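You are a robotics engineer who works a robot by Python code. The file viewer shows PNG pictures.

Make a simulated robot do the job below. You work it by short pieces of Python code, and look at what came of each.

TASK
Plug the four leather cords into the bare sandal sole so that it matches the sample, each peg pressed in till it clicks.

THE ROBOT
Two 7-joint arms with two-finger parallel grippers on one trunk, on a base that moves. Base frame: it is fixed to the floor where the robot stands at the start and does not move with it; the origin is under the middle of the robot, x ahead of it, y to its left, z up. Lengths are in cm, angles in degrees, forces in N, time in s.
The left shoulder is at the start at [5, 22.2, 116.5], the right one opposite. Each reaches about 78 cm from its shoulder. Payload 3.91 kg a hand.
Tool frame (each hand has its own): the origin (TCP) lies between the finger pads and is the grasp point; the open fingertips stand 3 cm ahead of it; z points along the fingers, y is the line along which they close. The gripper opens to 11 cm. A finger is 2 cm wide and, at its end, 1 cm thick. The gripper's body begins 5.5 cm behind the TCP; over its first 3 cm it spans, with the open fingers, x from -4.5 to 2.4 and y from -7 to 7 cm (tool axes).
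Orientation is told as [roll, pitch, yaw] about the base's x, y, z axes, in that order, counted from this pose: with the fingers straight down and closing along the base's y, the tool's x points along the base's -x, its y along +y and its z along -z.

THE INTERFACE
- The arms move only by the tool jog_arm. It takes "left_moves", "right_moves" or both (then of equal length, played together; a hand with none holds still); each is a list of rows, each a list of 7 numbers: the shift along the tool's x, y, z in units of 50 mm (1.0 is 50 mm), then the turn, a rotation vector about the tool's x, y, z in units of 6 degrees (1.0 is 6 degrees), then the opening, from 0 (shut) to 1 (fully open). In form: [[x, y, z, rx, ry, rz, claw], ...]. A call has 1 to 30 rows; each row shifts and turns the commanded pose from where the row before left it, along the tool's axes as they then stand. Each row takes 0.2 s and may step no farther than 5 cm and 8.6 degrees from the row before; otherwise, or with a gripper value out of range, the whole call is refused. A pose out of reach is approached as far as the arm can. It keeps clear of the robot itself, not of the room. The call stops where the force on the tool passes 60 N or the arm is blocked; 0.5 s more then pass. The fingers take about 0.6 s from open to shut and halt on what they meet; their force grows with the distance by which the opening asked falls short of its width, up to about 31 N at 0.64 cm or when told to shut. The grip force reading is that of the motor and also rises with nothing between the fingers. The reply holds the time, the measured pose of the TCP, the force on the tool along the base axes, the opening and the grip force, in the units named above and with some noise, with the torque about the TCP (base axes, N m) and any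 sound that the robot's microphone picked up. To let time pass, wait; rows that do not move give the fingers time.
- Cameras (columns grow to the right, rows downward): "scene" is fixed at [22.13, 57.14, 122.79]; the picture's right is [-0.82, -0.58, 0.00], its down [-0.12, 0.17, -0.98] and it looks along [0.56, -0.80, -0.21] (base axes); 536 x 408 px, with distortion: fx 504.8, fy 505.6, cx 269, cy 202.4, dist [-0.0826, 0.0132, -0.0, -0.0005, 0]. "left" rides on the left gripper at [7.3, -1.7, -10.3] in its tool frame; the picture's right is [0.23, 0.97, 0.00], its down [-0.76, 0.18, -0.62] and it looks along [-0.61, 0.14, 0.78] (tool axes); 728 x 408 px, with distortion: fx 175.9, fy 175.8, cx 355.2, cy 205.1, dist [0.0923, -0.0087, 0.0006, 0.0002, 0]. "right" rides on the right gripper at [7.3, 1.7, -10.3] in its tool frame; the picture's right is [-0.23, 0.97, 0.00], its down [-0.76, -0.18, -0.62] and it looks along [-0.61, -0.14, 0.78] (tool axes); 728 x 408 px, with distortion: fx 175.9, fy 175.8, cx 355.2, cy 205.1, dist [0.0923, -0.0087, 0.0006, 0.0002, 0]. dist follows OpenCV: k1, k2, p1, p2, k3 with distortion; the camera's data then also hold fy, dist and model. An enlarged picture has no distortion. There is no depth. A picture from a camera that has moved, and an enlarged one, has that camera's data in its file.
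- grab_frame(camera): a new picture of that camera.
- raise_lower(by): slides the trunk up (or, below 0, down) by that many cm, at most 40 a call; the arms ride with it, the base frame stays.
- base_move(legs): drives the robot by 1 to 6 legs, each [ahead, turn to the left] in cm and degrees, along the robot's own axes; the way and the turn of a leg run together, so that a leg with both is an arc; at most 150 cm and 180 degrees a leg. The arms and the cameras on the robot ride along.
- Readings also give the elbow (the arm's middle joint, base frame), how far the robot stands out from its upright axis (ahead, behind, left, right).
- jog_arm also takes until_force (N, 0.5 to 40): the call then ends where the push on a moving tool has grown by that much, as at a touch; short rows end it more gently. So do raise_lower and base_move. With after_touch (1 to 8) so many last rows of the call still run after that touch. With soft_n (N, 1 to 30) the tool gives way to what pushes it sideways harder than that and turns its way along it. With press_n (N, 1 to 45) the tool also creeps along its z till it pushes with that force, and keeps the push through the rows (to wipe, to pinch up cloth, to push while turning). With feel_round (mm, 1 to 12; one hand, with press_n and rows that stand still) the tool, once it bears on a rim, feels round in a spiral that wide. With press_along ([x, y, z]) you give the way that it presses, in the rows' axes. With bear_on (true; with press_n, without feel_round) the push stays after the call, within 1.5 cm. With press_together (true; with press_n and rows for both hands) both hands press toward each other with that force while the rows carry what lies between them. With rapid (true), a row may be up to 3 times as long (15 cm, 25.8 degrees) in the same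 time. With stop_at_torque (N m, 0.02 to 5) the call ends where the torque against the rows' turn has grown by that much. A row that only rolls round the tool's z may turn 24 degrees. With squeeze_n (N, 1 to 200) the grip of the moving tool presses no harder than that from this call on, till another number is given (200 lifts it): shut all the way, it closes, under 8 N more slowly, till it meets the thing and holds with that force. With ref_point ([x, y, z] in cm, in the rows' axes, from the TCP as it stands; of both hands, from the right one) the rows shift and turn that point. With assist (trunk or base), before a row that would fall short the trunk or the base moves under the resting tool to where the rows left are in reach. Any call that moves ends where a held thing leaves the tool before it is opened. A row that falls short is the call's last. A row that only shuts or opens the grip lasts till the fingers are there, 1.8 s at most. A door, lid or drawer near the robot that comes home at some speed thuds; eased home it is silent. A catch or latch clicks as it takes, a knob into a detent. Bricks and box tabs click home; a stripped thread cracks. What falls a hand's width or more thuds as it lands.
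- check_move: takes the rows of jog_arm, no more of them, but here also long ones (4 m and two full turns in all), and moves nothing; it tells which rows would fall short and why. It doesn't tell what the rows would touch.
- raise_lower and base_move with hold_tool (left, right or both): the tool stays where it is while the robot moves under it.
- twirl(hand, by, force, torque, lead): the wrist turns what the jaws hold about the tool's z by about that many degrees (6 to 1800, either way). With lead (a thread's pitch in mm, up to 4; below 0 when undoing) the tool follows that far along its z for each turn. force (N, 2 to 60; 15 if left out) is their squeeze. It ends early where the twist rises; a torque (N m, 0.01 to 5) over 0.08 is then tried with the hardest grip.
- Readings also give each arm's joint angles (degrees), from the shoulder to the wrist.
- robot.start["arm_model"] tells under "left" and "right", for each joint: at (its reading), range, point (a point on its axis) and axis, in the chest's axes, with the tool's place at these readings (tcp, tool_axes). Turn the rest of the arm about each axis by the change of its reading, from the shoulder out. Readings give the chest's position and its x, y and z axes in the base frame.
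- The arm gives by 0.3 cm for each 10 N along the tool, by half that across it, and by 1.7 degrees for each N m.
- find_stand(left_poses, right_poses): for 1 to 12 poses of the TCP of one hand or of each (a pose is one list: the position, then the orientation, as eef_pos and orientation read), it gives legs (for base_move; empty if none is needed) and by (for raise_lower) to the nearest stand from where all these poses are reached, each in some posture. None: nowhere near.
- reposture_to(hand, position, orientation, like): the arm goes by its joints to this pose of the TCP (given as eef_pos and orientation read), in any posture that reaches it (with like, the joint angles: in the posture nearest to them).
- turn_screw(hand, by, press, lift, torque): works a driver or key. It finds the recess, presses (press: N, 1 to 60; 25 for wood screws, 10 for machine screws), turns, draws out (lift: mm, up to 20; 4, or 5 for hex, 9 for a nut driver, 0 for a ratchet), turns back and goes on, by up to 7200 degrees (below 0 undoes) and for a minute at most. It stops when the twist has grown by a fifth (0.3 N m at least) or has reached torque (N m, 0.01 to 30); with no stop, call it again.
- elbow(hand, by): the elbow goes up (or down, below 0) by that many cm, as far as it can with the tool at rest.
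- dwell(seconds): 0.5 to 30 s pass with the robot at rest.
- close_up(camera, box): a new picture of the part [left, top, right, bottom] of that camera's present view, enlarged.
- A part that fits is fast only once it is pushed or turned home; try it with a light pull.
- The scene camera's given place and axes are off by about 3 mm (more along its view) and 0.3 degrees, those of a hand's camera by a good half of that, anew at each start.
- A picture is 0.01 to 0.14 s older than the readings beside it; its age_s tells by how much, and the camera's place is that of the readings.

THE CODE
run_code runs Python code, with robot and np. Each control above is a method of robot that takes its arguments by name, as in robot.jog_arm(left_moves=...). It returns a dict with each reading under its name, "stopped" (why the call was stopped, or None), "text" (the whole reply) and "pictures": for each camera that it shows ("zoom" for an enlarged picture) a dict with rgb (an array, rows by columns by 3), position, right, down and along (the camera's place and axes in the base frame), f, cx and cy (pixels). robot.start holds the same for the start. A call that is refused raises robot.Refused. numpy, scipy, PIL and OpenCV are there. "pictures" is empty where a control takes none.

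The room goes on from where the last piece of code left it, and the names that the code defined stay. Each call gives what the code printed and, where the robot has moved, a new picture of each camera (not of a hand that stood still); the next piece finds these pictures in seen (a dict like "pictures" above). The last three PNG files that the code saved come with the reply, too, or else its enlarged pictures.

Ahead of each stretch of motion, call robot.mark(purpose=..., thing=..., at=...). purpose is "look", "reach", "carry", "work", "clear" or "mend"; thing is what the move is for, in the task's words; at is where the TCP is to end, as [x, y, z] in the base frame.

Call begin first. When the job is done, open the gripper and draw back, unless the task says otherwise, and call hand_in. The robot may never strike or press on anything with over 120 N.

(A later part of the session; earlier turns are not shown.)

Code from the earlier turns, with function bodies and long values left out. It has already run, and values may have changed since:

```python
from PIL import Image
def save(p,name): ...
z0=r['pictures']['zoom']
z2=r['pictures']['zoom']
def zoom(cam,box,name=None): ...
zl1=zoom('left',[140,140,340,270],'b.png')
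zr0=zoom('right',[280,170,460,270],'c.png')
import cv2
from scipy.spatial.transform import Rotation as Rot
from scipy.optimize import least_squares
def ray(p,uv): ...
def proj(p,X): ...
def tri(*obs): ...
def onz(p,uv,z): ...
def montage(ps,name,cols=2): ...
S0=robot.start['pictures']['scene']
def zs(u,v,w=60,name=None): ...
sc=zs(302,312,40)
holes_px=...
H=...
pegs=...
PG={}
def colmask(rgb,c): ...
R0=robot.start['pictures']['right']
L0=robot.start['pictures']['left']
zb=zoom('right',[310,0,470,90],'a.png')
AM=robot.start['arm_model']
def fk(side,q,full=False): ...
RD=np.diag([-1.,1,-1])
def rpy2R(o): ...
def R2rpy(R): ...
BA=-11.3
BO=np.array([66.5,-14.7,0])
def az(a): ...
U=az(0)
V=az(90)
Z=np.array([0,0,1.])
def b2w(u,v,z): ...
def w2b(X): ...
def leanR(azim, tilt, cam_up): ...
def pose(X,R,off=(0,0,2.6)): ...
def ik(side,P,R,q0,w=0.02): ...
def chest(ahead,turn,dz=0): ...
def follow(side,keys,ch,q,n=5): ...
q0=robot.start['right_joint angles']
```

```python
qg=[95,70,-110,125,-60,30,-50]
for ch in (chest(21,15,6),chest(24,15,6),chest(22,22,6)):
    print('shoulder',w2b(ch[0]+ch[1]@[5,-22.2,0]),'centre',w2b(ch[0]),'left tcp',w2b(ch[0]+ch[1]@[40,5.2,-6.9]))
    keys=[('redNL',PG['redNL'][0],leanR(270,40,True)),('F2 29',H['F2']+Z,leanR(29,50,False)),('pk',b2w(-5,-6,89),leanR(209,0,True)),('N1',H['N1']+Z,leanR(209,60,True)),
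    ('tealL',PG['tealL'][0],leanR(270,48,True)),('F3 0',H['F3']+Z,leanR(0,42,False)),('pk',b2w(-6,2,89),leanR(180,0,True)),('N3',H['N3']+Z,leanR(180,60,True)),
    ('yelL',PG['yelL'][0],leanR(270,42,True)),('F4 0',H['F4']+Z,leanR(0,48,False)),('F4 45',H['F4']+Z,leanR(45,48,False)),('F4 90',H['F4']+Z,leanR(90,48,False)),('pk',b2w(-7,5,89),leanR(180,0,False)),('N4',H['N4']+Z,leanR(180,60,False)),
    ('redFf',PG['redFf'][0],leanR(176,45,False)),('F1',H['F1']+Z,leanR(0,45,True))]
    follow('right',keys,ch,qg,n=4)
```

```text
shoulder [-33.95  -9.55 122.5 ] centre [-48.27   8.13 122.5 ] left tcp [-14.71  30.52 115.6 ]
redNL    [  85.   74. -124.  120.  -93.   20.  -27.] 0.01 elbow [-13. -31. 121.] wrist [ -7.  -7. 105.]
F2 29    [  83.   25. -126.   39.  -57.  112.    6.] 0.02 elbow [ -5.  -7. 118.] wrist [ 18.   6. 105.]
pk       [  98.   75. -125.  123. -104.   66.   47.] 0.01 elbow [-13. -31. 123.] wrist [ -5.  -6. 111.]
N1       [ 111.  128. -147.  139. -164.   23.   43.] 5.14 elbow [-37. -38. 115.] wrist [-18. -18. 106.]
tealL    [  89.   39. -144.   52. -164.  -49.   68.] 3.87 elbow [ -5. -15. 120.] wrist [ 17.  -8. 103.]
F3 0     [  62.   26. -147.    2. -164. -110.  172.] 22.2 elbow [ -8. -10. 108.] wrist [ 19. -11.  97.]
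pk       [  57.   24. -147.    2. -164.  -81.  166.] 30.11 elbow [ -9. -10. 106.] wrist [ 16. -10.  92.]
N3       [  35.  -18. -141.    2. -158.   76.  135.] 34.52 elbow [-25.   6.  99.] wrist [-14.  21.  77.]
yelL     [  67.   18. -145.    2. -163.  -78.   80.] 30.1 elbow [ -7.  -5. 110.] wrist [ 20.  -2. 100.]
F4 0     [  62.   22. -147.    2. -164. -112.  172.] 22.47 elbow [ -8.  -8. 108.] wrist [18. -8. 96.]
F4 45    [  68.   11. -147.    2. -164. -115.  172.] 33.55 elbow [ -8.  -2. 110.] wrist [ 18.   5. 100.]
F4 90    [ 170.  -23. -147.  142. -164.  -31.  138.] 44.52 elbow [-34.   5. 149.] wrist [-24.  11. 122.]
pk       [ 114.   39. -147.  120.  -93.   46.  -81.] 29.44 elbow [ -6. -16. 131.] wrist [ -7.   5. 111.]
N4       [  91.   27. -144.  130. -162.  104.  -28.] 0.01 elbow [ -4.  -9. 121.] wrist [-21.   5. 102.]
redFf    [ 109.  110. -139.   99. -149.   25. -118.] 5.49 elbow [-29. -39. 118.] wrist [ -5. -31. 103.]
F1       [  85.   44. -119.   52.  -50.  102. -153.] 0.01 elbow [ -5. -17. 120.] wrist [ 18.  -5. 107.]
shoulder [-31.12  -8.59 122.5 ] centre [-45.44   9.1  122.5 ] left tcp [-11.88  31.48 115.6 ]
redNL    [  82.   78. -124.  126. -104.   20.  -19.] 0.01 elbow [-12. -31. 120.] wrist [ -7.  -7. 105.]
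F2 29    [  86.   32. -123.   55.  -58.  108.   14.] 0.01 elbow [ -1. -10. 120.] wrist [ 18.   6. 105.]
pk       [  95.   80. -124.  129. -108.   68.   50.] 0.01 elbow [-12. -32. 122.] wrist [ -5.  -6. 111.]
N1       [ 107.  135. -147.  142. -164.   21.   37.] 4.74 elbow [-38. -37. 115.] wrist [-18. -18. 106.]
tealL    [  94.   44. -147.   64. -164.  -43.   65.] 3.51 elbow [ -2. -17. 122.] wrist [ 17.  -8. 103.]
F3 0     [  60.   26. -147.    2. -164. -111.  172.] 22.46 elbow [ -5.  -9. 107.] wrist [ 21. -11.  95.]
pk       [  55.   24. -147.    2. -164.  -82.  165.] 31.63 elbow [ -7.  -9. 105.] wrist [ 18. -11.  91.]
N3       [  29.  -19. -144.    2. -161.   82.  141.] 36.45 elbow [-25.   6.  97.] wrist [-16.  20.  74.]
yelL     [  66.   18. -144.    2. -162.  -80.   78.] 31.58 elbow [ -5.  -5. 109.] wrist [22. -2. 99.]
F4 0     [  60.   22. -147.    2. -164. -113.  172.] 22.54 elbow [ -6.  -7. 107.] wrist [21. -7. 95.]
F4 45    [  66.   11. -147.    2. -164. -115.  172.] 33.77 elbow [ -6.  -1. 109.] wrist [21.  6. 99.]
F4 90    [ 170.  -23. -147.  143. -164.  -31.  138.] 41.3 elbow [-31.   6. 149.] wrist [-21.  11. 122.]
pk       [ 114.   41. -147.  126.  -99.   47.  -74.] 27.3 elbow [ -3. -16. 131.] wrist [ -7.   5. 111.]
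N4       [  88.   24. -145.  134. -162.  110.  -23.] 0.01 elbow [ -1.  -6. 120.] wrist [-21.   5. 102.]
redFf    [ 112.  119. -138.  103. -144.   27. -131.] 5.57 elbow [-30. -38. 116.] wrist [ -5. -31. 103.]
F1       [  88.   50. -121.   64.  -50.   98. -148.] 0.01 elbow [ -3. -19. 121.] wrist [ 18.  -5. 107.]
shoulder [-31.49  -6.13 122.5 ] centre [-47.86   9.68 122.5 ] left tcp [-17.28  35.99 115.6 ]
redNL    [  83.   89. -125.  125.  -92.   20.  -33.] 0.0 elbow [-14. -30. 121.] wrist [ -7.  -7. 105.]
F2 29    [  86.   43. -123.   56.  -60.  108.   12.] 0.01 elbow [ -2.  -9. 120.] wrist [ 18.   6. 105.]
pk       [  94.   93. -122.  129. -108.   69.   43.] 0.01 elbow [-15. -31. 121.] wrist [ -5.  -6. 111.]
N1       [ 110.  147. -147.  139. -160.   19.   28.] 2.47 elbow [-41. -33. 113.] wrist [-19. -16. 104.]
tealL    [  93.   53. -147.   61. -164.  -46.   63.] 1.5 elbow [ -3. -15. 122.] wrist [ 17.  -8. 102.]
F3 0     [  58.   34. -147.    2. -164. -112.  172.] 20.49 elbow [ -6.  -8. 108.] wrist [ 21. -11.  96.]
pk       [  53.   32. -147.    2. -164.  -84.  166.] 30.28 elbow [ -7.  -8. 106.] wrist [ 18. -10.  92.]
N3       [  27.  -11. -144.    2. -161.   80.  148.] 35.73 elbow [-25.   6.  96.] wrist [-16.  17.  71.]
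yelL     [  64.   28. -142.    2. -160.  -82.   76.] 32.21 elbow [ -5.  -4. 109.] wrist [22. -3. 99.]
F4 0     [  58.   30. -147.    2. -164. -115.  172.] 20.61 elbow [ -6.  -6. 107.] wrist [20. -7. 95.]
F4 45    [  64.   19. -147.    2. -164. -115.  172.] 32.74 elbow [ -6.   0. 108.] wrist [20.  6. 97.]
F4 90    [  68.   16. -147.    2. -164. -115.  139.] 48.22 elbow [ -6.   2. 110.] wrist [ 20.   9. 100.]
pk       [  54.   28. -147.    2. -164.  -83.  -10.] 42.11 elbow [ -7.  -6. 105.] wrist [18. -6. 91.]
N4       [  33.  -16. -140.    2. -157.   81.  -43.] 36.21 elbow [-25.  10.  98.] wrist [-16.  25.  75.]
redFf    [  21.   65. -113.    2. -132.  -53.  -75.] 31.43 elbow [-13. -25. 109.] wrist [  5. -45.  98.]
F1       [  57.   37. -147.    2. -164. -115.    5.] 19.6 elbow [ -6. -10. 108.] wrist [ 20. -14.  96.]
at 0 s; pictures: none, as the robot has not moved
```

```python
def rod(a,t): return cv2.Rodrigues(np.asarray(a,float)*t)[0]
_P,_R,_pts,_axs=fk('right',[0]*7,True);print(_P,_R,_pts,_axs,sep='\n')
def jac(side,q):
    p,r,pts,axs=fk(side,q,True)
    return p,r,np.vstack([np.cross(axs,p-pts).T,30*axs.T]),pts
def newton(side,P,R,q,it=30):
    q=np.array(q,float)
    for _ in range(it):
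        p,r,J,pts=jac(side,q);e=np.r_[P-p,cv2.Rodrigues(R@r.T)[0].ravel()*30]
        if np.linalg.norm(e)<0.01:break
        dq=np.degrees(J.T@np.linalg.solve(J@J.T+1.0*np.eye(6),e));q+=dq*min(1,20/np.abs(dq).max())
    return q,np.linalg.norm(e),J,pts
RG=np.array(AM['right']['range'])
def margin(q):
    q=(np.array(q)+180)%360-180
    return np.minimum(q-RG[:,0],RG[:,1]-q)
def sweep(P,R,q0=(70,50,-80,100,-80,60,-50)):
    q,e,J,pts=newton('right',P,R,q0,60)
    if e>0.1:return []
    out=[(pts[3][2],margin(q).min(),q.copy())]
    for sg in(1,-1):
        qq=q.copy();JJ=J;prev=None
        for k in range(22):
            n=np.linalg.svd(JJ)[2][-1]
            n=n*sg*np.sign(n[2]) if prev is None else n*np.sign(n@prev)
            prev=n;qq,e,JJ,pts=newton('right',P,R,qq+n*8)
            out.append((pts[3][2],margin(qq).min(),qq.copy()))
    return out
KEYS=[('redNL',PG['redNL'][0],leanR(270,40,True)),('F2',H['F2']+Z,leanR(90,50,False)),('pk',b2w(-5,-6,89),leanR(209,0,False)),('N1',H['N1']+Z,leanR(200,50,False)),('N1 70',H['N1']+Z,leanR(200,70,False)),
 ('tealL',PG['tealL'][0],leanR(270,45,True)),('F3',H['F3']+Z,leanR(90,45,False)),('N3',H['N3']+Z,leanR(180,50,False)),('N3 70',H['N3']+Z,leanR(180,70,False)),('N3 70u',H['N3']+Z,leanR(180,70,True)),
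 ('yelL',PG['yelL'][0],leanR(270,42,True)),('F4',H['F4']+Z,leanR(90,48,False)),('F4hi',H['F4']+8*Z,leanR(90,48,False)),('F4 45',H['F4']+Z,leanR(45,48,False)),('N4',H['N4']+Z,leanR(180,55,False)),('N2',H['N2']+Z,leanR(150,50,False)),
 ('redFf',PG['redFf'][0],leanR(176,45,False)),('F1',H['F1']+Z,leanR(270,40,True))]
for ch in (chest(19,13,0),chest(20,20,0),chest(20,20,-5)):
    cp,cR=ch
    print('shoulder',w2b(cp+cR@[5,-22.2,0]),'centre',w2b(cp),'left tcp',w2b(cp+cR@[40,5.2,-6.9]))
    for name,X,R in KEYS:
        o=sweep(cR.T@(X-R@np.array([0,0,2.6])-cp),cR.T@R)
        if not o: print(name,'none');continue
        ok=[a for a in o if a[1]>0];b=max(o,key=lambda a:a[1])
        print(name.ljust(7),'elbow dz',(round(min(a[0] for a in ok)),round(max(a[0] for a in ok))) if ok else None,'best',round(b[0]),round(b[1]),b[2].round(0))
ims=[]
for ch in (chest(0,0),chest(20,5,0),chest(19,13,0),chest(20,20,0)):
    cp,cR=ch;im=S0['rgb'].copy();p,r,pts,_=fk('left',robot.start['left_joint angles'],True)
    ov=im.copy()
    for a,b,rad in((pts[1],pts[3],4.7),(pts[3],pts[5],4.2),(pts[5],p+[0,0,7],6)):
        for s in np.linspace(0,1,20):
            X=cp+cR@(a+(b-a)*s);dd=(X-S0['position'])@S0['along']
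            cv2.circle(ov,tuple(int(v) for v in proj(S0,X)),int(505*rad/dd),(255,0,255),-1)
    ims.append((im*0.6+ov*0.4).astype(np.uint8))
montage(ims,'a.png')
```

```text
[  5.01 -22.22 -77.57]
[[-1.  0.  0.]
 [ 0.  1.  0.]
 [-0.  0. -1.]]
[[  5.   -15.78   0.  ]
 [  5.   -22.22   0.  ]
 [  5.   -22.22  -8.94]
 [  7.01 -22.22 -29.76]
 [  5.02 -22.22 -38.98]
 [  5.01 -22.21 -58.57]
 [  5.02 -22.21 -64.07]]
[[ 0. -1.  0.]
 [-1.  0. -0.]
 [ 0. -0. -1.]
 [-0. -1.  0.]
 [ 0. -0. -1.]
 [ 0. -1. -0.]
 [ 0.  0. -1.]]
shoulder [-36.35 -11.   116.5 ] centre [-50.04   7.18 116.5 ] left tcp [-15.72  28.38 109.6 ]
redNL   elbow dz (-29, 4) best -24 23 [   4.   35.   -2.  121. -113.   88.  -38.]
F2      elbow dz (1, 7) best 5 12 [ 102.   19. -134.   76.  -82.  103.  -18.]
pk      elbow dz (-16, 6) best 2 23 [ 105.   72. -120.  121.  -94.   75. -136.]
N1      elbow dz None best -2 -9 [ 117.   92. -151.  146. -173.   59.  -93.]
N1 70   elbow dz (-11, -2) best -2 1 [  84.   85. -141.  143. -219.   69.  -65.]
tealL   elbow dz (-17, 1) best -8 48 [ 67.  43. -71.  50. -61.  63. -74.]
F3      elbow dz (0, 7) best 5 14 [ 102.   17. -132.   74.  -79.  101.  -17.]
N3      elbow dz (-29, 8) best -29 5 [  -2.   12.  -17.  139. -203.   95. -144.]
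N3 70   elbow dz (-28, -11) best -16 8 [  37.   52.  -82.  136. -205.  105.  -83.]
N3 70u  elbow dz (-29, -11) best -27 8 [ -23.  -14.   -9.  136. -224.   48.   25.]
yelL    elbow dz (-23, 6) best -7 62 [ 69.  53. -81.  82. -69.  49. -52.]
F4      elbow dz (0, 6) best 4 11 [ 100.    8. -134.   65.  -76.  104.  -19.]
F4hi    elbow dz (7, 11) best 9 9 [ 110.    8. -137.   68.  -69.  106.  -22.]
F4 45   elbow dz None best -3 0 [  88.  -10. -215.   21.   18.  115.  -24.]
N4      elbow dz (-30, 9) best -30 9 [  -1.    9.  -25.  135. -213.   91. -141.]
N2      elbow dz (-2, 10) best 5 13 [ 104.   35. -132.  131. -127.  102.  -25.]
redFf   elbow dz (-21, 12) best -1 28 [  94.  105. -118.  103. -136.   31. -125.]
F1      elbow dz (-24, 2) best -1 44 [ 82.  84. -98. 100. -56.  53. -67.]
shoulder [-33.75  -7.76 116.5 ] centre [-49.55   8.61 116.5 ] left tcp [-18.08  33.84 109.6 ]
redNL   elbow dz (-21, -1) best -21 17 [ -13.   44.   12.  127. -106.   79.  -37.]
F2      elbow dz (1, 7) best 5 11 [ 104.   34. -134.   89.  -86.  104.  -12.]
pk      elbow dz (-17, 0) best 0 16 [ 116.   89. -129.  128.  -98.   79. -138.]
N1      elbow dz None best -6 -6 [ 110.  121. -143.  150. -170.   54. -114.]
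N1 70   elbow dz None best -1 -1 [  86.  104. -147.  145. -229.   62.  -64.]
tealL   elbow dz (-20, 2) best -6 59 [ 69.  60. -83.  62. -49.  56. -76.]
F3      elbow dz (0, 9) best 5 13 [ 104.   31. -132.   87.  -82.  102.  -11.]
N3      elbow dz None best -27 -2 [ -10.   25.  -11.  146. -197.   98. -132.]
N3 70   elbow dz (-24, -8) best -10 2 [  51.   62. -103.  142. -202.  112.  -67.]
N3 70u  elbow dz (-27, -8) best -10 2 [  55.   61. -107.  142. -200.  113.  115.]
yelL    elbow dz (-25, 4) best -4 53 [ 74.  68. -93.  91. -61.  42. -55.]
F4      elbow dz (1, 7) best 5 12 [ 103.   23. -133.   79.  -78.  103.  -11.]
F4hi    elbow dz (7, 12) best 10 8 [ 114.   22. -136.   83.  -72.  107.  -14.]
F4 45   elbow dz (0, 3) best 2 10 [  97.  -13. -223.   51.   24.  101.  -34.]
N4      elbow dz (-28, 6) best -28 2 [  -7.   19.  -20.  142. -209.   94. -133.]
N2      elbow dz (-1, 8) best 3 5 [ 103.   48. -134.  139. -132.  107.  -23.]
redFf   elbow dz (-18, 13) best 1 30 [  83.  117. -112.  103. -134.   24. -127.]
F1      elbow dz (-7, 17) best 7 40 [  6. 106. -37. 104. -30.  42. -87.]
shoulder [-33.75  -7.76 111.5 ] centre [-49.55   8.61 111.5 ] left tcp [-18.08  33.84 104.6 ]
redNL   elbow dz (-2, 14) best -1 13 [ 115.   94. -129.  131.  -82.   43.  -29.]
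F2      elbow dz (6, 10) best 9 9 [ 113.   34. -138.   92.  -81.  106.  -14.]
pk      elbow dz (0, 20) best 6 15 [  -3.  103.   -6.  129.  -85.   75. -140.]
N1      elbow dz None best 22 -11 [ -28.  154.  -37.  155. -207.   60.   -9.]
N1 70   elbow dz None best -3 -9 [  96.  122. -142.  153. -212.   48.  -86.]
tealL   elbow dz (-18, 5) best -3 57 [ 78.  63. -88.  67. -49.  58. -71.]
F3      elbow dz (5, 12) best 9 12 [ 113.   31. -135.   89.  -77.  103.  -13.]
N3      elbow dz None best -27 -7 [   1.   25.  -10.  151. -192.  111. -138.]
N3 70   elbow dz None best 4 -6 [ 105.   43. -151.  150. -169.  117.  -33.]
N3 70u  elbow dz None best 4 -6 [ 105.   43. -150.  150. -169.  117.  146.]
yelL    elbow dz (-23, 6) best -2 50 [ 80.  71. -91.  94. -63.  48. -50.]
F4      elbow dz (5, 11) best 9 10 [ 111.   22. -136.   82.  -73.  105.  -14.]
F4hi    elbow dz (11, 15) best 14 7 [ 122.   21. -139.   83.  -67.  108.  -18.]
F4 45   elbow dz (5, 6) best 6 9 [ 104.  -14. -222.   55.   21.  104.  -36.]
N4      elbow dz None best -28 -3 [   2.   18.  -20.  147. -207.  107. -139.]
N2      elbow dz (4, 13) best 11 1 [ 123.   43. -143.  143. -119.  100.  -22.]
redFf   elbow dz (-16, 15) best 7 28 [  58.  119.  -90.  107. -126.   21. -123.]
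F1      elbow dz (-13, 20) best -1 38 [  99.  101. -104.  106.  -58.   64.  -63.]
at 0 s; pictures: a.png
```

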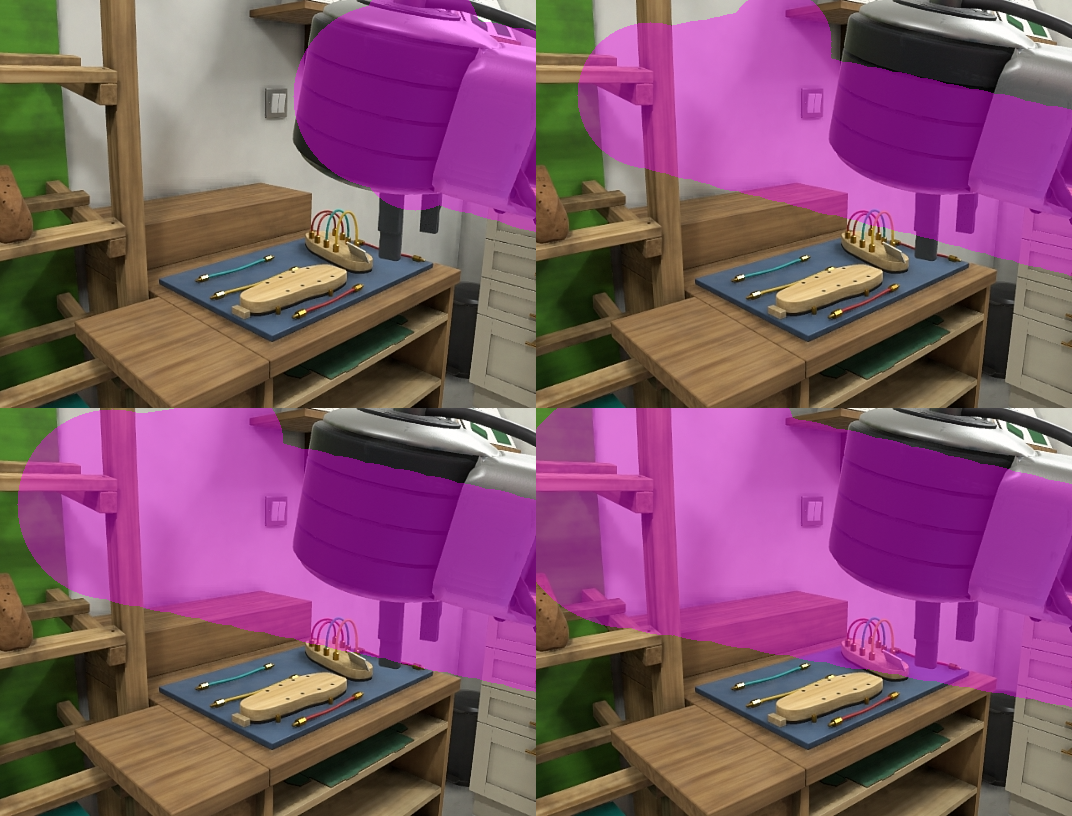

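```python
def flipw(q):
    q=np.array(q,float).copy();q[4]+=180;q[5]*=-1;q[6]+=180;return (q+180)%360-180
def margin(q):
    q=(np.array(q)+180)%360-180
    return np.minimum(q-RG[:,0],RG[:,1]-q)[:6]
for ch in (chest(20,13,6),):
    cp,cR=ch
    print('shoulder',w2b(cp+cR@[5,-22.2,0]),'centre',w2b(cp),'left tcp',w2b(cp+cR@[40,5.2,-6.9]))
    for name,X,R in KEYS+[('F3 0',H['F3']+Z,leanR(0,45,False)),('F1 0',H['F1']+Z,leanR(-20,50,False)),('F2 29',H['F2']+Z,leanR(29,45,False))]:
        o=sweep(cR.T@(X-R@np.array([0,0,2.6])-cp),cR.T@R,flipw((70,50,-80,100,-80,60,-50)))
        if not o: print(name,'none');continue
        o=[(a,margin(q).min(),q) for a,q in [(a[0],a[2] if ((a[2][5]+180)%360-180)<0 else flipw(a[2])) for a in o]]
        ok=[a for a in o if a[1]>0];b=max(o,key=lambda a:a[1])
        print(name.ljust(7),'elbow dz',(round(min(a[0] for a in ok)),round(max(a[0] for a in ok))) if ok else None,'best',round(b[0]),round(b[1]),b[2].round(0))
```

```text
shoulder [-35.4  -10.69 122.5 ] centre [-49.09   7.49 122.5 ] left tcp [-14.77  28.69 115.6 ]
redNL   elbow dz (-30, 1) best -3 27 [  79.   70. -115.  117.   89.  -23.  151.]
F2      elbow dz (-5, 3) best 0 14 [  92.   20. -131.   74.   92. -101.  165.]
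pk      elbow dz (-23, 4) best 0 25 [  93.   71. -119.  119.   78.  -67.   46.]
N1      elbow dz (-16, -1) best -2 4 [  89.   83. -139.  140.  -12.  -60.  105.]
N1 70   elbow dz (-16, -4) best -5 11 [  64.   76. -132.  133.  -47.  -75.  124.]
tealL   elbow dz (-18, -6) best -15 43 [ 50.  33. -37.  45.  92. -71. 102.]
F3      elbow dz (-6, 3) best 0 16 [  93.   17. -129.   72.   95.  -99.  166.]
N3      elbow dz (-29, 3) best -2 10 [  89.   44. -134.  134.   16.  -93.  134.]
N3 70   elbow dz (-27, -5) best -27 17 [-18.  22. -28. 127. -52. -67.  68.]
N3 70u  elbow dz (-28, -5) best -27 17 [-27.  -2. -13. 127. -54. -45. 229.]
yelL    elbow dz (-25, 0) best -12 62 [ 51.  49. -65.  78. 102. -50. 124.]
F4      elbow dz (-5, 2) best -1 13 [  91.    8. -130.   62.   98. -102.  164.]
F4hi    elbow dz (1, 7) best 5 11 [ 102.    9. -133.   69.  105. -104.  163.]
F4 45   elbow dz None best -8 -5 [  75.   -1. -107.    8.   95. -120.  167.]
N4      elbow dz (-29, 1) best -3 15 [  86.   35. -132.  129.   16.  -99.  137.]
N2      elbow dz (-29, 4) best -1 12 [  91.   34. -132.  126.   44. -103.  158.]
redFf   elbow dz (-24, 8) best 1 46 [ 56.  97. -99.  98.  14. -21.  95.]
F1      elbow dz (-26, 2) best -5 47 [ 28.  80. -48.  97. 117. -51. 111.]
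F3 0    elbow dz (-8, -3) best -4 11 [  85.   24. -132.   34.  146. -104.  205.]
F1 0    elbow dz (-10, -3) best -4 13 [  83.   40. -126.   40.  149. -102.  214.]
F2 29   elbow dz (-6, -2) best -3 12 [  87.   -7. -225.   38.  213. -102.  155.]
at 0 s; pictures: none, as the robot has not moved
```

```python
robot.mark(purpose='reach',thing='the near red cord',at=[54.1,-19.2,118.3])
r=robot.raise_lower(by=6.0)
print(r['stopped'])
r=robot.base_move(legs=[[20,13]]);ST=r
print(r['text'])
```

```text
None
t: 3.2
left_eef_pos: [57.68, 16.19, 115.64]
left_orientation: [-0.1, 0.0, 12.8]
left_ft_force: [-0.3, -0.2, 0.0]
left_moment: [0.0, 0.02, -0.01]
left_gripper_width: 11.0
left_grasp_force: 0.1
left_joint angles: [101.8, 23.8, -81.6, 99.9, -76.8, 100.9, -101.7]
left_elbow: [44.1, 41.3, 128.48]
right_eef_pos: [53.91, -19.37, 118.38]
right_orientation: [0.1, 0.0, 12.7]
right_ft_force: [0.1, -0.6, 0.2]
right_moment: [0.0, -0.01, 0.0]
right_gripper_width: 11.01
right_grasp_force: 0.0
right_joint angles: [-6.3, 113.9, 31.2, 129.8, -56.6, 91.8, -131.6]
right_elbow: [38.4, -43.96, 135.43]
trunk travel left (down, up): [-46.8, 1.4]
robot x, y, heading: [19.63, 1.84, 12.9]
stands out: [44.6, 29.3, 38.3, 56.2]
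chest position: [19.88, 2.35, 122.65]
chest axes: [[0.9753, 0.221, -0.0005], [-0.221, 0.9753, 0.0], [0.0005, 0.0001, 1.0]]
at 3 s; pictures: scene, right, left
```

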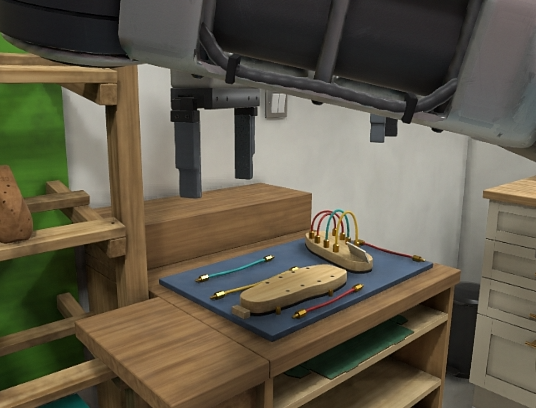

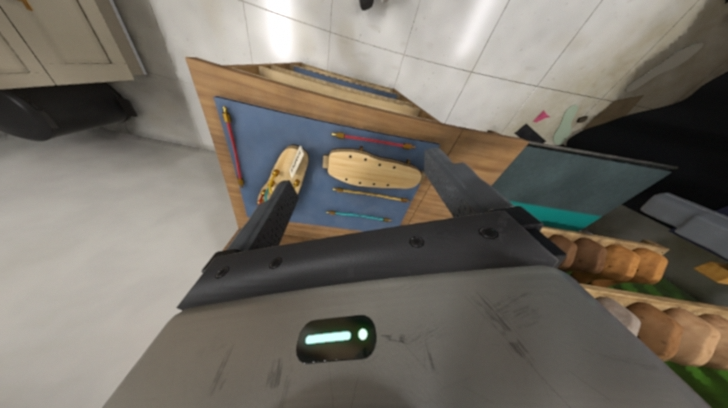

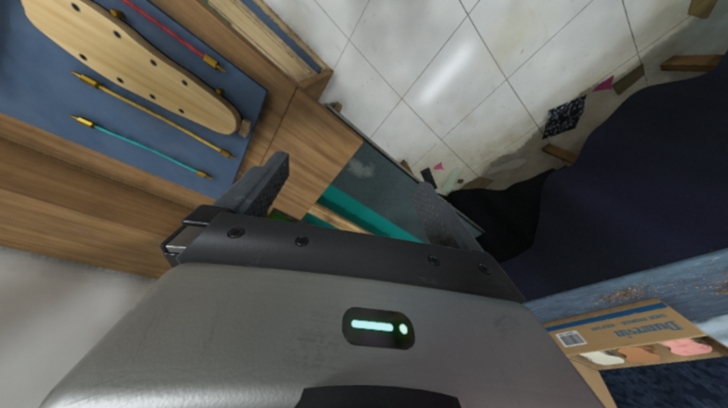

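```python
CUR={k:seen[k] for k in seen}
def zat(cam,X,w,name=None):
    W,Hh=(536,408) if cam=='scene' else (728,408)
    u,v=proj(CUR[cam],X);h=w*Hh/W
    u=np.clip(u,w/2,W-w/2);v=np.clip(v,h/2,Hh-h/2)
    return zoom(cam,[u-w/2,v-h/2,u+w/2,v+h/2],name)
ra=zoom('right',[310,125,432,194]);rb=zoom('right',[310,165,432,234]);rc=zoom('right',[180,95,350,205]);la=zat('left',b2w(0,0,90),220)
montage([ra,rb,rc,la],'a.png')
r=robot.close_up(camera='right',box=[310,125,432,194]);print(r['text'])
for i in range(4):
    z=zoom('right',[310,125,432,194]);print(z['position'],np.array(z['along']).round(4).tolist(),z['f'],z['cx'],z['cy'])
```

```text
6.03 times; it has an f, cx and cy of its own
[ 46.65 -19.4  128.59] [0.6228, -0.0052, -0.7824] 1060.4 271.7 474.5
[ 46.65 -19.4  128.59] [0.6228, -0.0052, -0.7824] 1060.4 271.7 474.5
[ 46.65 -19.4  128.59] [0.6228, -0.0052, -0.7824] 1060.4 271.7 474.5
[ 46.65 -19.4  128.59] [0.6228, -0.0052, -0.7824] 1060.4 271.7 474.5
at 3 s; pictures: a.png
```

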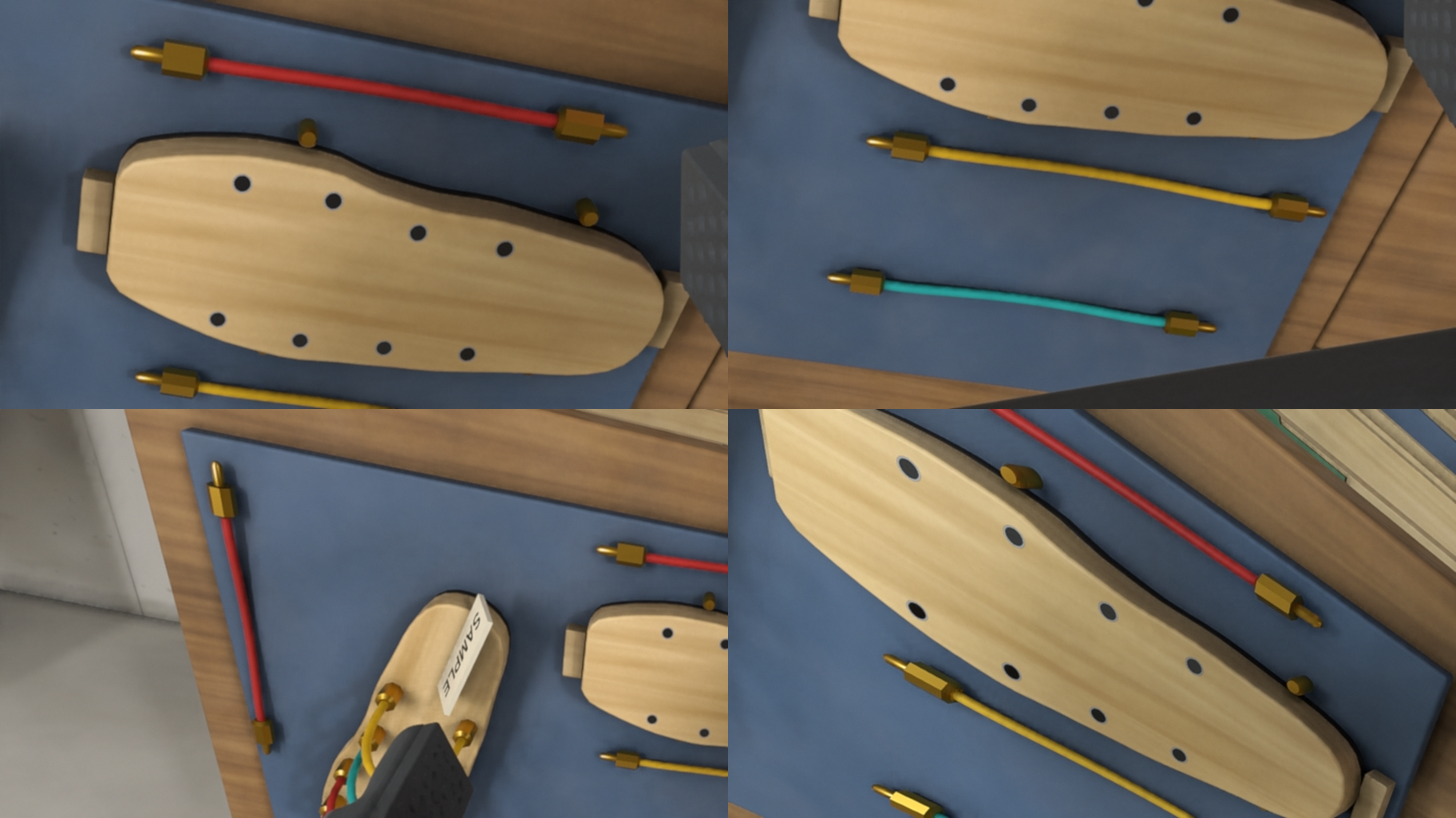

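```python
from scipy import ndimage as ndi
def hole_c(p,uv,rad):
    g=p['rgb'].astype(float);u,v=int(round(uv[0])),int(round(uv[1]));rad=int(rad)
    x0,y0=max(0,u-rad),max(0,v-rad);s=g[y0:v+rad+1,x0:u+rad+1,0]
    if s.size==0:return None
    bg=np.median(s);lo=np.percentile(s,1);m=s<(bg+lo)/2
    lab,n=ndi.label(m)
    if n==0:return None
    best=None
    for i in range(1,n+1):
        ys,xs=np.nonzero(lab==i)
        if len(ys)<15 or xs.min()==0 or ys.min()==0 or xs.max()==s.shape[1]-1 or ys.max()==s.shape[0]-1:continue
        c=np.array([xs.mean()+x0,ys.mean()+y0]);d=np.linalg.norm(c-uv)
        if best is None or d<best[0]:best=(d,c)
    return None if best is None else best[1]
OBS=[]  # cam, view id, picture, point, uv, sigma px
def addholes(cam,vid,p,d,rad):
    for k,uv in d.items():
        c=hole_c(p,np.array(uv,float),rad)
        if c is None: print('miss',cam,k)
        else: OBS.append((cam,vid,p,k,c,0.6))
addholes('scene','s',z2,holes_px,12)
addholes('right','r1',ra,{'N1':(242,183),'N2':(333,201),'N3':(418,233),'N4':(505,249),'F1':(218,319),'F2':(300,340),'F3':(384,348),'F4':(467,354)},15)
addholes('left','l1',la,{k:(a-728,b-409) for k,(a,b) in {'N1':(908,468),'N2':(1013,536),'N3':(1108,611),'N4':(1194,666),'F1':(917,609),'F2':(1011,671),'F3':(1098,715),'F4':(1178,755)}.items()},17)
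def ob(cam,vid,p,k,uv,s=1.5): OBS.append((cam,vid,p,k,np.array(uv,float),s))
for k,(p,a,b) in pegs.items(): ob('scene','s',p,k,a,3);ob('scene','s',p,k+'t',b,4)
for k,p,a,b in(('redNR',ra,(184,60),(131,52)),('redNL',ra,(580,125),(627,131)),('yelR',rb,(910-728,147),(867-728,141)),('yelL',rb,(1290-728,208),(1325-728,212)),('tealR',rb,(867-728,281),(828-728,277)),('tealL',rb,(1183-728,324),(1216-728,328)),('redFn',rc,(222,500-409),(215.5,461-409)),('redFf',rc,(263,733-409),(267,753-409))):
    ob('right','r1',p,k,a);ob('right','r1',p,k+'t',b)
ob('left','l1',la,'redNL',(1277-728,594-409));ob('left','l1',la,'redNLt',(1319-728,624-409));ob('left','l1',la,'yelR',(928-728,680-409));ob('left','l1',la,'yelRt',(886-728,657-409))
def corr(p,e):
    C=np.column_stack([p['right'],p['down'],p['along']]);q=dict(p)
    C2=C@rod(np.radians(e[3:]),1);q['position']=np.array(p['position'])+C@e[:3];q['right'],q['down'],q['along']=C2.T
    return q
CAL={c:np.zeros(6) for c in('scene','left','right')};PT={};VE={}
def bundle(verbose=True):
    names=sorted({o[3] for o in OBS});vids=sorted({o[1] for o in OBS if o[0]!='scene'});cams=['scene','left','right']
    for n in names:
        if n not in PT: PT[n]=tri(*[(o[2],o[4]) for o in OBS if o[3]==n])[0]
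    x0=np.r_[np.concatenate([CAL[c] for c in cams]),np.zeros(6*len(vids)),np.concatenate([PT[n] for n in names])]
    def un(x):
        return {c:x[6*i:6*i+6] for i,c in enumerate(cams)},{v:x[18+6*i:24+6*i] for i,v in enumerate(vids)},{n:x[18+6*len(vids)+3*i:21+6*len(vids)+3*i] for i,n in enumerate(names)}
    def f(x):
        c,v,P=un(x);res=[];cache={}
        for cam,vid,p,k,uv,s in OBS:
            if id(p) not in cache: cache[id(p)]=corr(p,c[cam]+v.get(vid,0))
            res.append((proj(cache[id(p)],P[k])-uv)/s)
        res.append(c['scene']/[.3,.3,.5,.3,.3,.3]);res+= [c['left']/.17,c['right']/.17]
        res+=[e/[.05,.05,.05,.08,.08,.08] for e in v.values()]
        hz=np.array([P[k][2] for k in holes_px]);res.append((hz-hz.mean())/0.005)
        pz=np.array([P[k+t][2] for k in pegs for t in('','t')]);res.append((pz-pz.mean())/0.02)
        return np.concatenate(res)
    s=least_squares(f,x0,loss='soft_l1',f_scale=2,max_nfev=15);c,v,P=un(s.x);CAL.update(c);PT.update(P);VE.update(v)
    if verbose:
        print('rms',np.sqrt(np.mean(s.fun**2)).round(2));print(CAL);print(v)
        r=s.fun[:2*len(OBS)].reshape(-1,2)
        print([(o[1],o[3],a.round(1).tolist()) for o,a in zip(OBS,r) if np.abs(a).max()>2.5])
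bundle()
for k in PT: print(k,PT[k],w2b(PT[k]))
```

```text
rms 0.47
{'scene': array([-0.1 ,  0.25,  0.12, -0.06, -0.21, -0.23]), 'left': array([ 0.04, -0.05, -0.16,  0.11, -0.07,  0.11]), 'right': array([ 0.  ,  0.08,  0.07, -0.02,  0.02, -0.  ])}
{'l1': array([ 0.  , -0.  , -0.01,  0.02, -0.02,  0.02]), 'r1': array([ 0.  ,  0.01,  0.01, -0.  ,  0.  , -0.  ])}
[]
F1 [ 69.5  -21.86  89.52] [ 4.34 -6.43 89.52]
F2 [ 70.57 -18.38  89.52] [ 4.71 -2.81 89.52]
F3 [ 70.97 -14.77  89.52] [ 4.4   0.81 89.52]
F4 [ 71.31 -11.15  89.52] [ 4.02  4.43 89.52]
N1 [ 63.5  -20.66  89.52] [-1.78 -6.44 89.52]
N2 [ 64.24 -17.12  89.52] [-1.74 -2.82 89.52]
N3 [ 65.62 -13.71  89.52] [-1.06  0.79 89.52]
N4 [ 66.35 -10.16  89.52] [-1.03  4.42 89.52]
redFf [ 71.48 -49.53  87.49] [ 11.7  -33.18  87.49]
redFft [ 73.32 -49.96  87.5 ] [ 13.6  -33.24  87.5 ]
redFn [ 56.25 -45.74  87.49] [ -3.97 -32.44  87.49]
redFnt [ 54.3  -45.24  87.5 ] [ -5.98 -32.34  87.5 ]
redNL [62.02 -7.45 87.49] [-5.82  6.23 87.49]
redNLt [62.35 -5.53 87.49] [-5.87  8.18 87.49]
redNR [ 59.38 -22.84  87.5 ] [-5.39 -9.38 87.5 ]
redNRt [ 59.1  -24.79  87.5 ] [ -5.28 -11.34  87.5 ]
tealL [85.46 -9.95 87.5 ] [17.66  8.37 87.5 ]
tealLt [85.87 -8.08 87.5 ] [17.7  10.28 87.5 ]
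tealR [ 82.31 -26.66  87.5 ] [17.85 -8.63 87.5 ]
tealRt [ 82.04 -28.63  87.5 ] [ 17.97 -10.62  87.5 ]
yelL [77.69 -5.49 87.5 ] [ 9.17 11.23 87.5 ]
yelLt [78.08 -3.63 87.49] [ 9.19 13.12 87.49]
yelR [ 73.99 -24.03  87.5 ] [ 9.18 -7.68 87.5 ]
yelRt [ 73.69 -25.85  87.49] [ 9.23 -9.53 87.49]
at 3 s; pictures: none, as the robot has not moved
```

```python
H={k:PT[k].copy() for k in holes_px}
BO=np.mean(list(H.values()),0)*[1,1,0]
def pegaz(a,b): d=w2b(PT[a])-w2b(PT[b]);return np.degrees(np.arctan2(d[1],d[0]))
a0=pegaz('redNL','redNR');print(a0)
Rg=leanR(a0+180,45,False)
Ph=PT['redNL']-Rg@np.array([0,0,3.0])+7.5*Z+2*az(a0+180)
def chest_now(): return np.array(ST['chest position']),np.array(ST['chest axes']).T
cp,cR=chest_now()
q,e,_,pts=newton('right',cR.T@(Ph-cp),cR.T@Rg,[75,70,-105,117,89,-28,-35]);print(q,e,pts[3])
robot.mark(purpose='reach',thing='the near red cord, left peg',at=[float(x) for x in Ph])
r=robot.reposture_to(hand='right',position=[float(x) for x in Ph],orientation=[float(x) for x in R2rpy(Rg)],like=[float(x) for x in q]);ST=r
print(r['text']);print(Ph,R2rpy(Rg))
```

```text
91.5800701829425
[  77.09   82.13 -101.84  120.73  110.09  -32.97  -49.41] 8.650207857390912e-05 [ 10.78 -51.44  -1.74]
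t: 7.5
left_eef_pos: [57.68, 16.18, 115.67]
left_orientation: [-0.1, 0.0, 12.8]
left_ft_force: [-0.9, 0.1, 0.0]
left_moment: [-0.03, 0.01, 0.0]
left_gripper_width: 11.0
left_grasp_force: 0.1
left_joint angles: [101.9, 23.8, -81.7, 99.9, -76.8, 100.8, -101.7]
left_elbow: [44.15, 40.95, 128.46]
right_eef_pos: [61.45, -11.52, 97.06]
right_orientation: [0.2, -45.1, 80.0]
right_ft_force: [0.5, 0.1, 1.0]
right_moment: [-0.03, -0.02, 0.01]
right_gripper_width: 11.01
right_grasp_force: 0.0
right_joint angles: [70.7, 81.9, -95.1, 120.6, 109.1, -33.6, -48.5]
right_elbow: [41.78, -45.71, 120.96]
trunk travel left (down, up): [-46.8, 1.4]
robot x, y, heading: [19.92, 2.03, 13.0]
stands out: [44.5, 29.3, 38.3, 57.7]
chest position: [19.88, 2.34, 122.69]
chest axes: [[0.9752, 0.2212, 0.0], [-0.2212, 0.9752, 0.0001], [0.0, -0.0001, 1.0]]
[ 61.32 -11.52  97.12] [  0.   -45.    80.28]
at 7 s; pictures: scene, right
```

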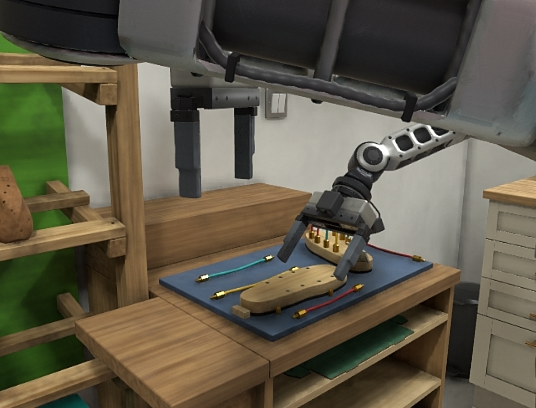

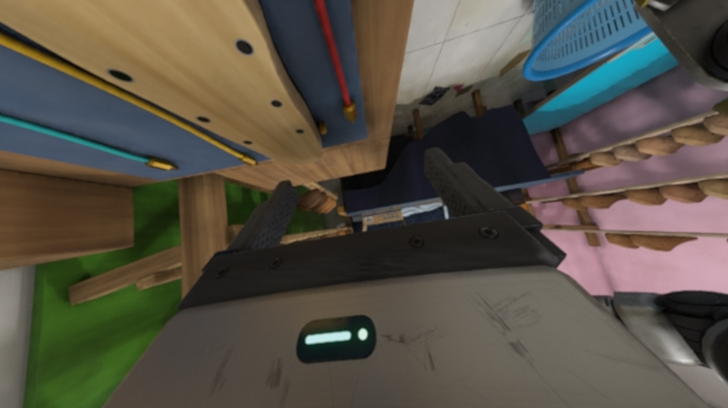

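```python
def refresh():
    for c in('scene','left','right'): CUR[c]=robot.grab_frame(camera=c)['pictures'][c]
refresh()
h1=zs(333,215,120);h2=CUR['left']
rd=zat('right',PT['redNL'],122);re=zoom('right',[180,25,400,150])
montage([h1,h2,rd,re],'a.png')
Image.fromarray(h1['rgb']).resize((1072,816),Image.LANCZOS).save('b.png')
print(proj(h1,CUR['right']['position'])*2)
```

```text
[847.36 526.56]
at 7 s; pictures: a.png, b.png
```

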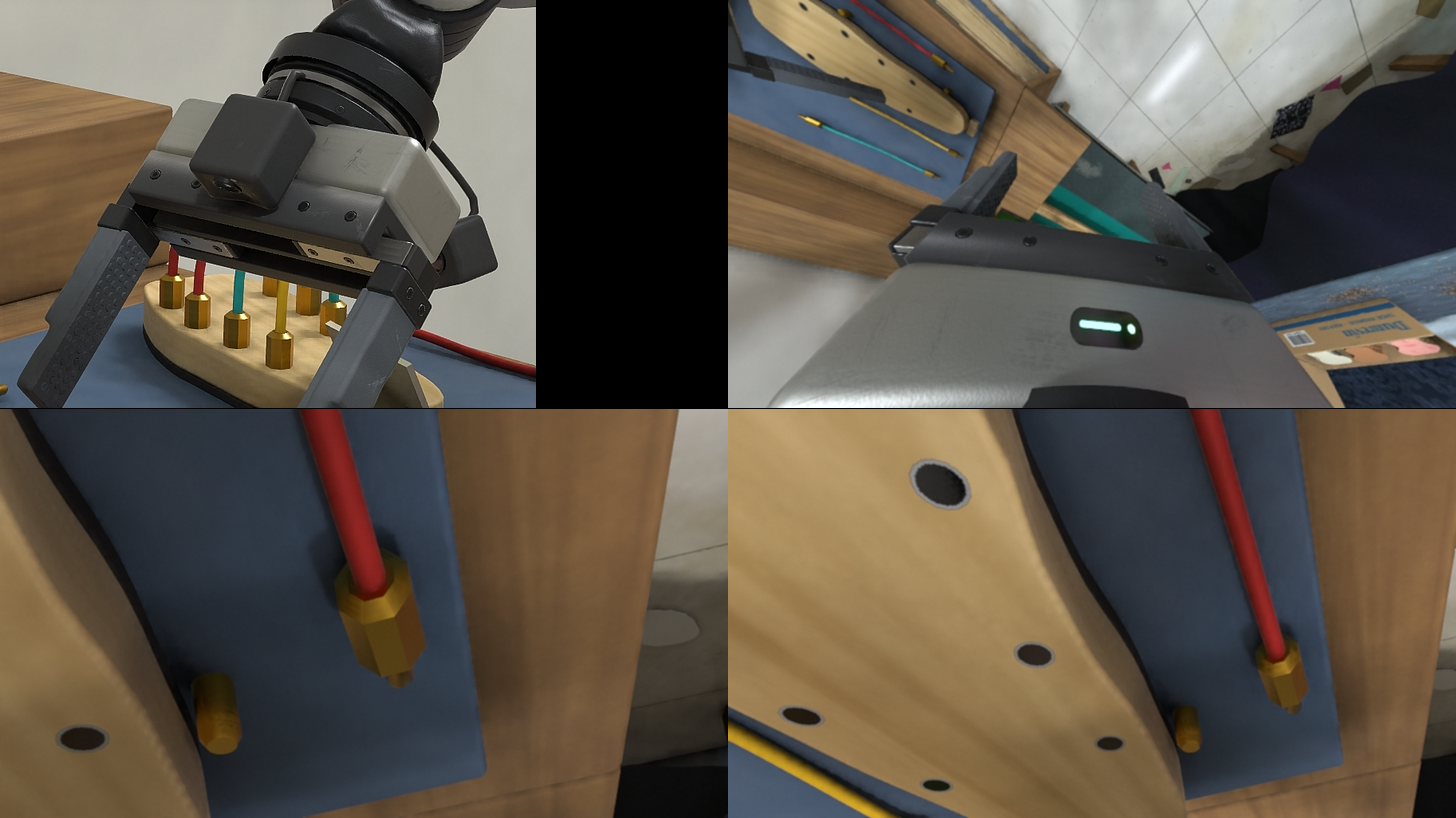

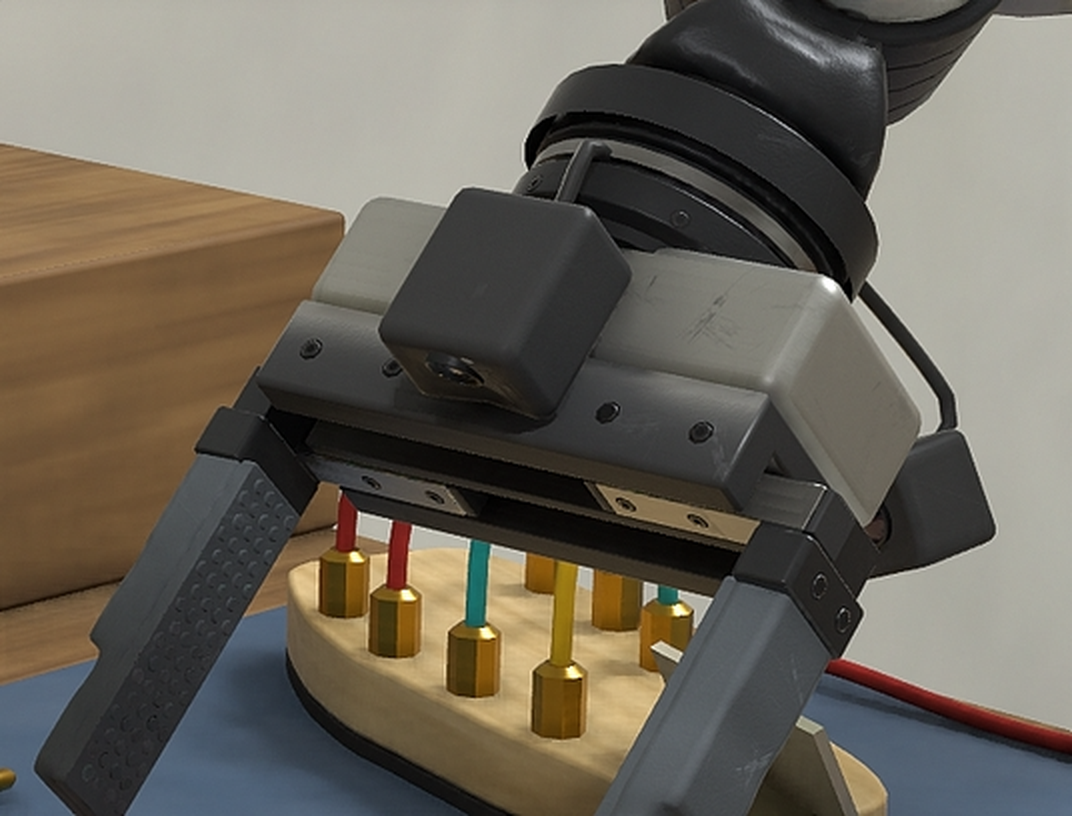

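```python
def cp_(cam,p,vid=None): return corr(p,CAL[cam]+VE.get(vid,0))
def autoholes(cam,vid,p,names=None):
    pc=cp_(cam,p);Hh,W=p['rgb'].shape[:2];got=[]
    for k in (names or holes_px):
        uv=proj(pc,PT[k]);dd=(PT[k]-pc['position'])@pc['along']
        if dd<=0: continue
        rad=max(np.abs(proj(pc,PT[k]+0.5*az(a))-uv).max() for a in range(0,360,30))+4
        if not(rad*.7<uv[0]<W-rad*.7 and rad*.7<uv[1]<Hh-rad*.7):continue
        c=hole_c(p,uv,rad*1.3)
        if c is not None: c=hole_c(p,c,rad)
        if c is not None: OBS.append((cam,vid,p,k,c,0.7));got.append((k,(c-uv).round(1).tolist()))
    print(cam,vid,got)
autoholes('right','r2',re)
rf=zoom('right',[70,20,290,145]);autoholes('right','r2',rf,['F2'])
ob('right','r2',rd,'redNL',(380.5,617-409),3)
bundle()
for k in list(holes_px)+['redNL','redNLt']: print(k,PT[k],w2b(PT[k]))
def pegpt(C,d,s,k,ap,roll=0):
    d=d/np.linalg.norm(d);n=np.cross(d,Z);n/=np.linalg.norm(n);w=np.cross(n,d);t=np.radians(22.5+45*k+roll)
    return C+s*d+ap/np.cos(np.pi/8)*(np.cos(t)*w-np.sin(t)*n)
pc=cp_('scene',sc);d=az(a0)
vo=[(1,-1,(180,604)),(1,0,(216,612)),(1,1,(242,652)),(1,2,(242,693)),(-1,-1,(274,567)),(-1,0,(309,577)),(-1,1,(326,617)),(-1,2,(326,655))]
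def f(x):
    C=np.array([x[0],x[1],PT['redNL'][2]])
    return np.concatenate([proj(pc,pegpt(C,d,s*x[2]/2,k,x[3],x[5]))-np.array(uv)+[0,408] for s,k,uv in vo]+[proj(pc,C+d*(x[2]/2+x[4]))-[137,686-408]])
s=least_squares(f,[62,-7.4,1.6,.65,1.1,0]);print(s.x,s.fun)
montage([cv2.resize(sc['rgb'][130:330,100:360],None,fx=4,fy=4,interpolation=cv2.INTER_CUBIC)],'a.png',1)
montage([cv2.resize(rd['rgb'][110:310,280:480],None,fx=4,fy=4,interpolation=cv2.INTER_CUBIC)],'b.png',1)
```

```text
right r2 [('F4', [11.1, 10.3]), ('F3', [14.1, 12.9]), ('N4', [12.0, 10.3]), ('N3', [15.5, 13.3]), ('N2', [21.3, 17.2])]
right r2 [('F2', [17.2, 16.4])]
rms 0.55
{'scene': array([-0.07,  0.23,  0.09, -0.06, -0.22, -0.22]), 'left': array([ 0.07, -0.05, -0.2 ,  0.12, -0.08,  0.11]), 'right': array([-0.18, -0.07,  0.04, -0.04,  0.1 ,  0.05])}
{'l1': array([ 0.01, -0.  , -0.02,  0.02, -0.02,  0.02]), 'r1': array([ 0.05,  0.06, -0.01, -0.08,  0.07,  0.01]), 'r2': array([-0.11, -0.09,  0.01,  0.07, -0.02,  0.01])}
[]
F4 [ 71.28 -11.16  89.54] [ 2.51  5.42 89.54]
F3 [ 70.95 -14.78  89.54] [ 2.89  1.8  89.54]
F2 [ 70.55 -18.4   89.54] [ 3.21 -1.83 89.54]
F1 [ 69.47 -21.88  89.54] [ 2.83 -5.45 89.54]
N4 [ 66.32 -10.17  89.54] [-2.55  5.41 89.54]
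N3 [ 65.58 -13.72  89.54] [-2.57  1.79 89.54]
N2 [ 64.2  -17.14  89.54] [-3.26 -1.84 89.54]
N1 [ 63.46 -20.68  89.54] [-3.29 -5.45 89.54]
redNL [62.   -7.47 87.51] [-7.31  7.22 87.51]
redNLt [62.32 -5.53 87.51] [-7.38  9.18 87.51]
[61.93 -7.3   1.58  0.63  1.12 -1.62] [ 4.54 -0.76  1.02  3.44 -1.68  1.29 -1.46  1.43 -1.98 -2.42 -4.54 -0.56  1.65 -3.3   1.75 -0.66  0.65  1.44]
at 7 s; pictures: a.png, b.png
```

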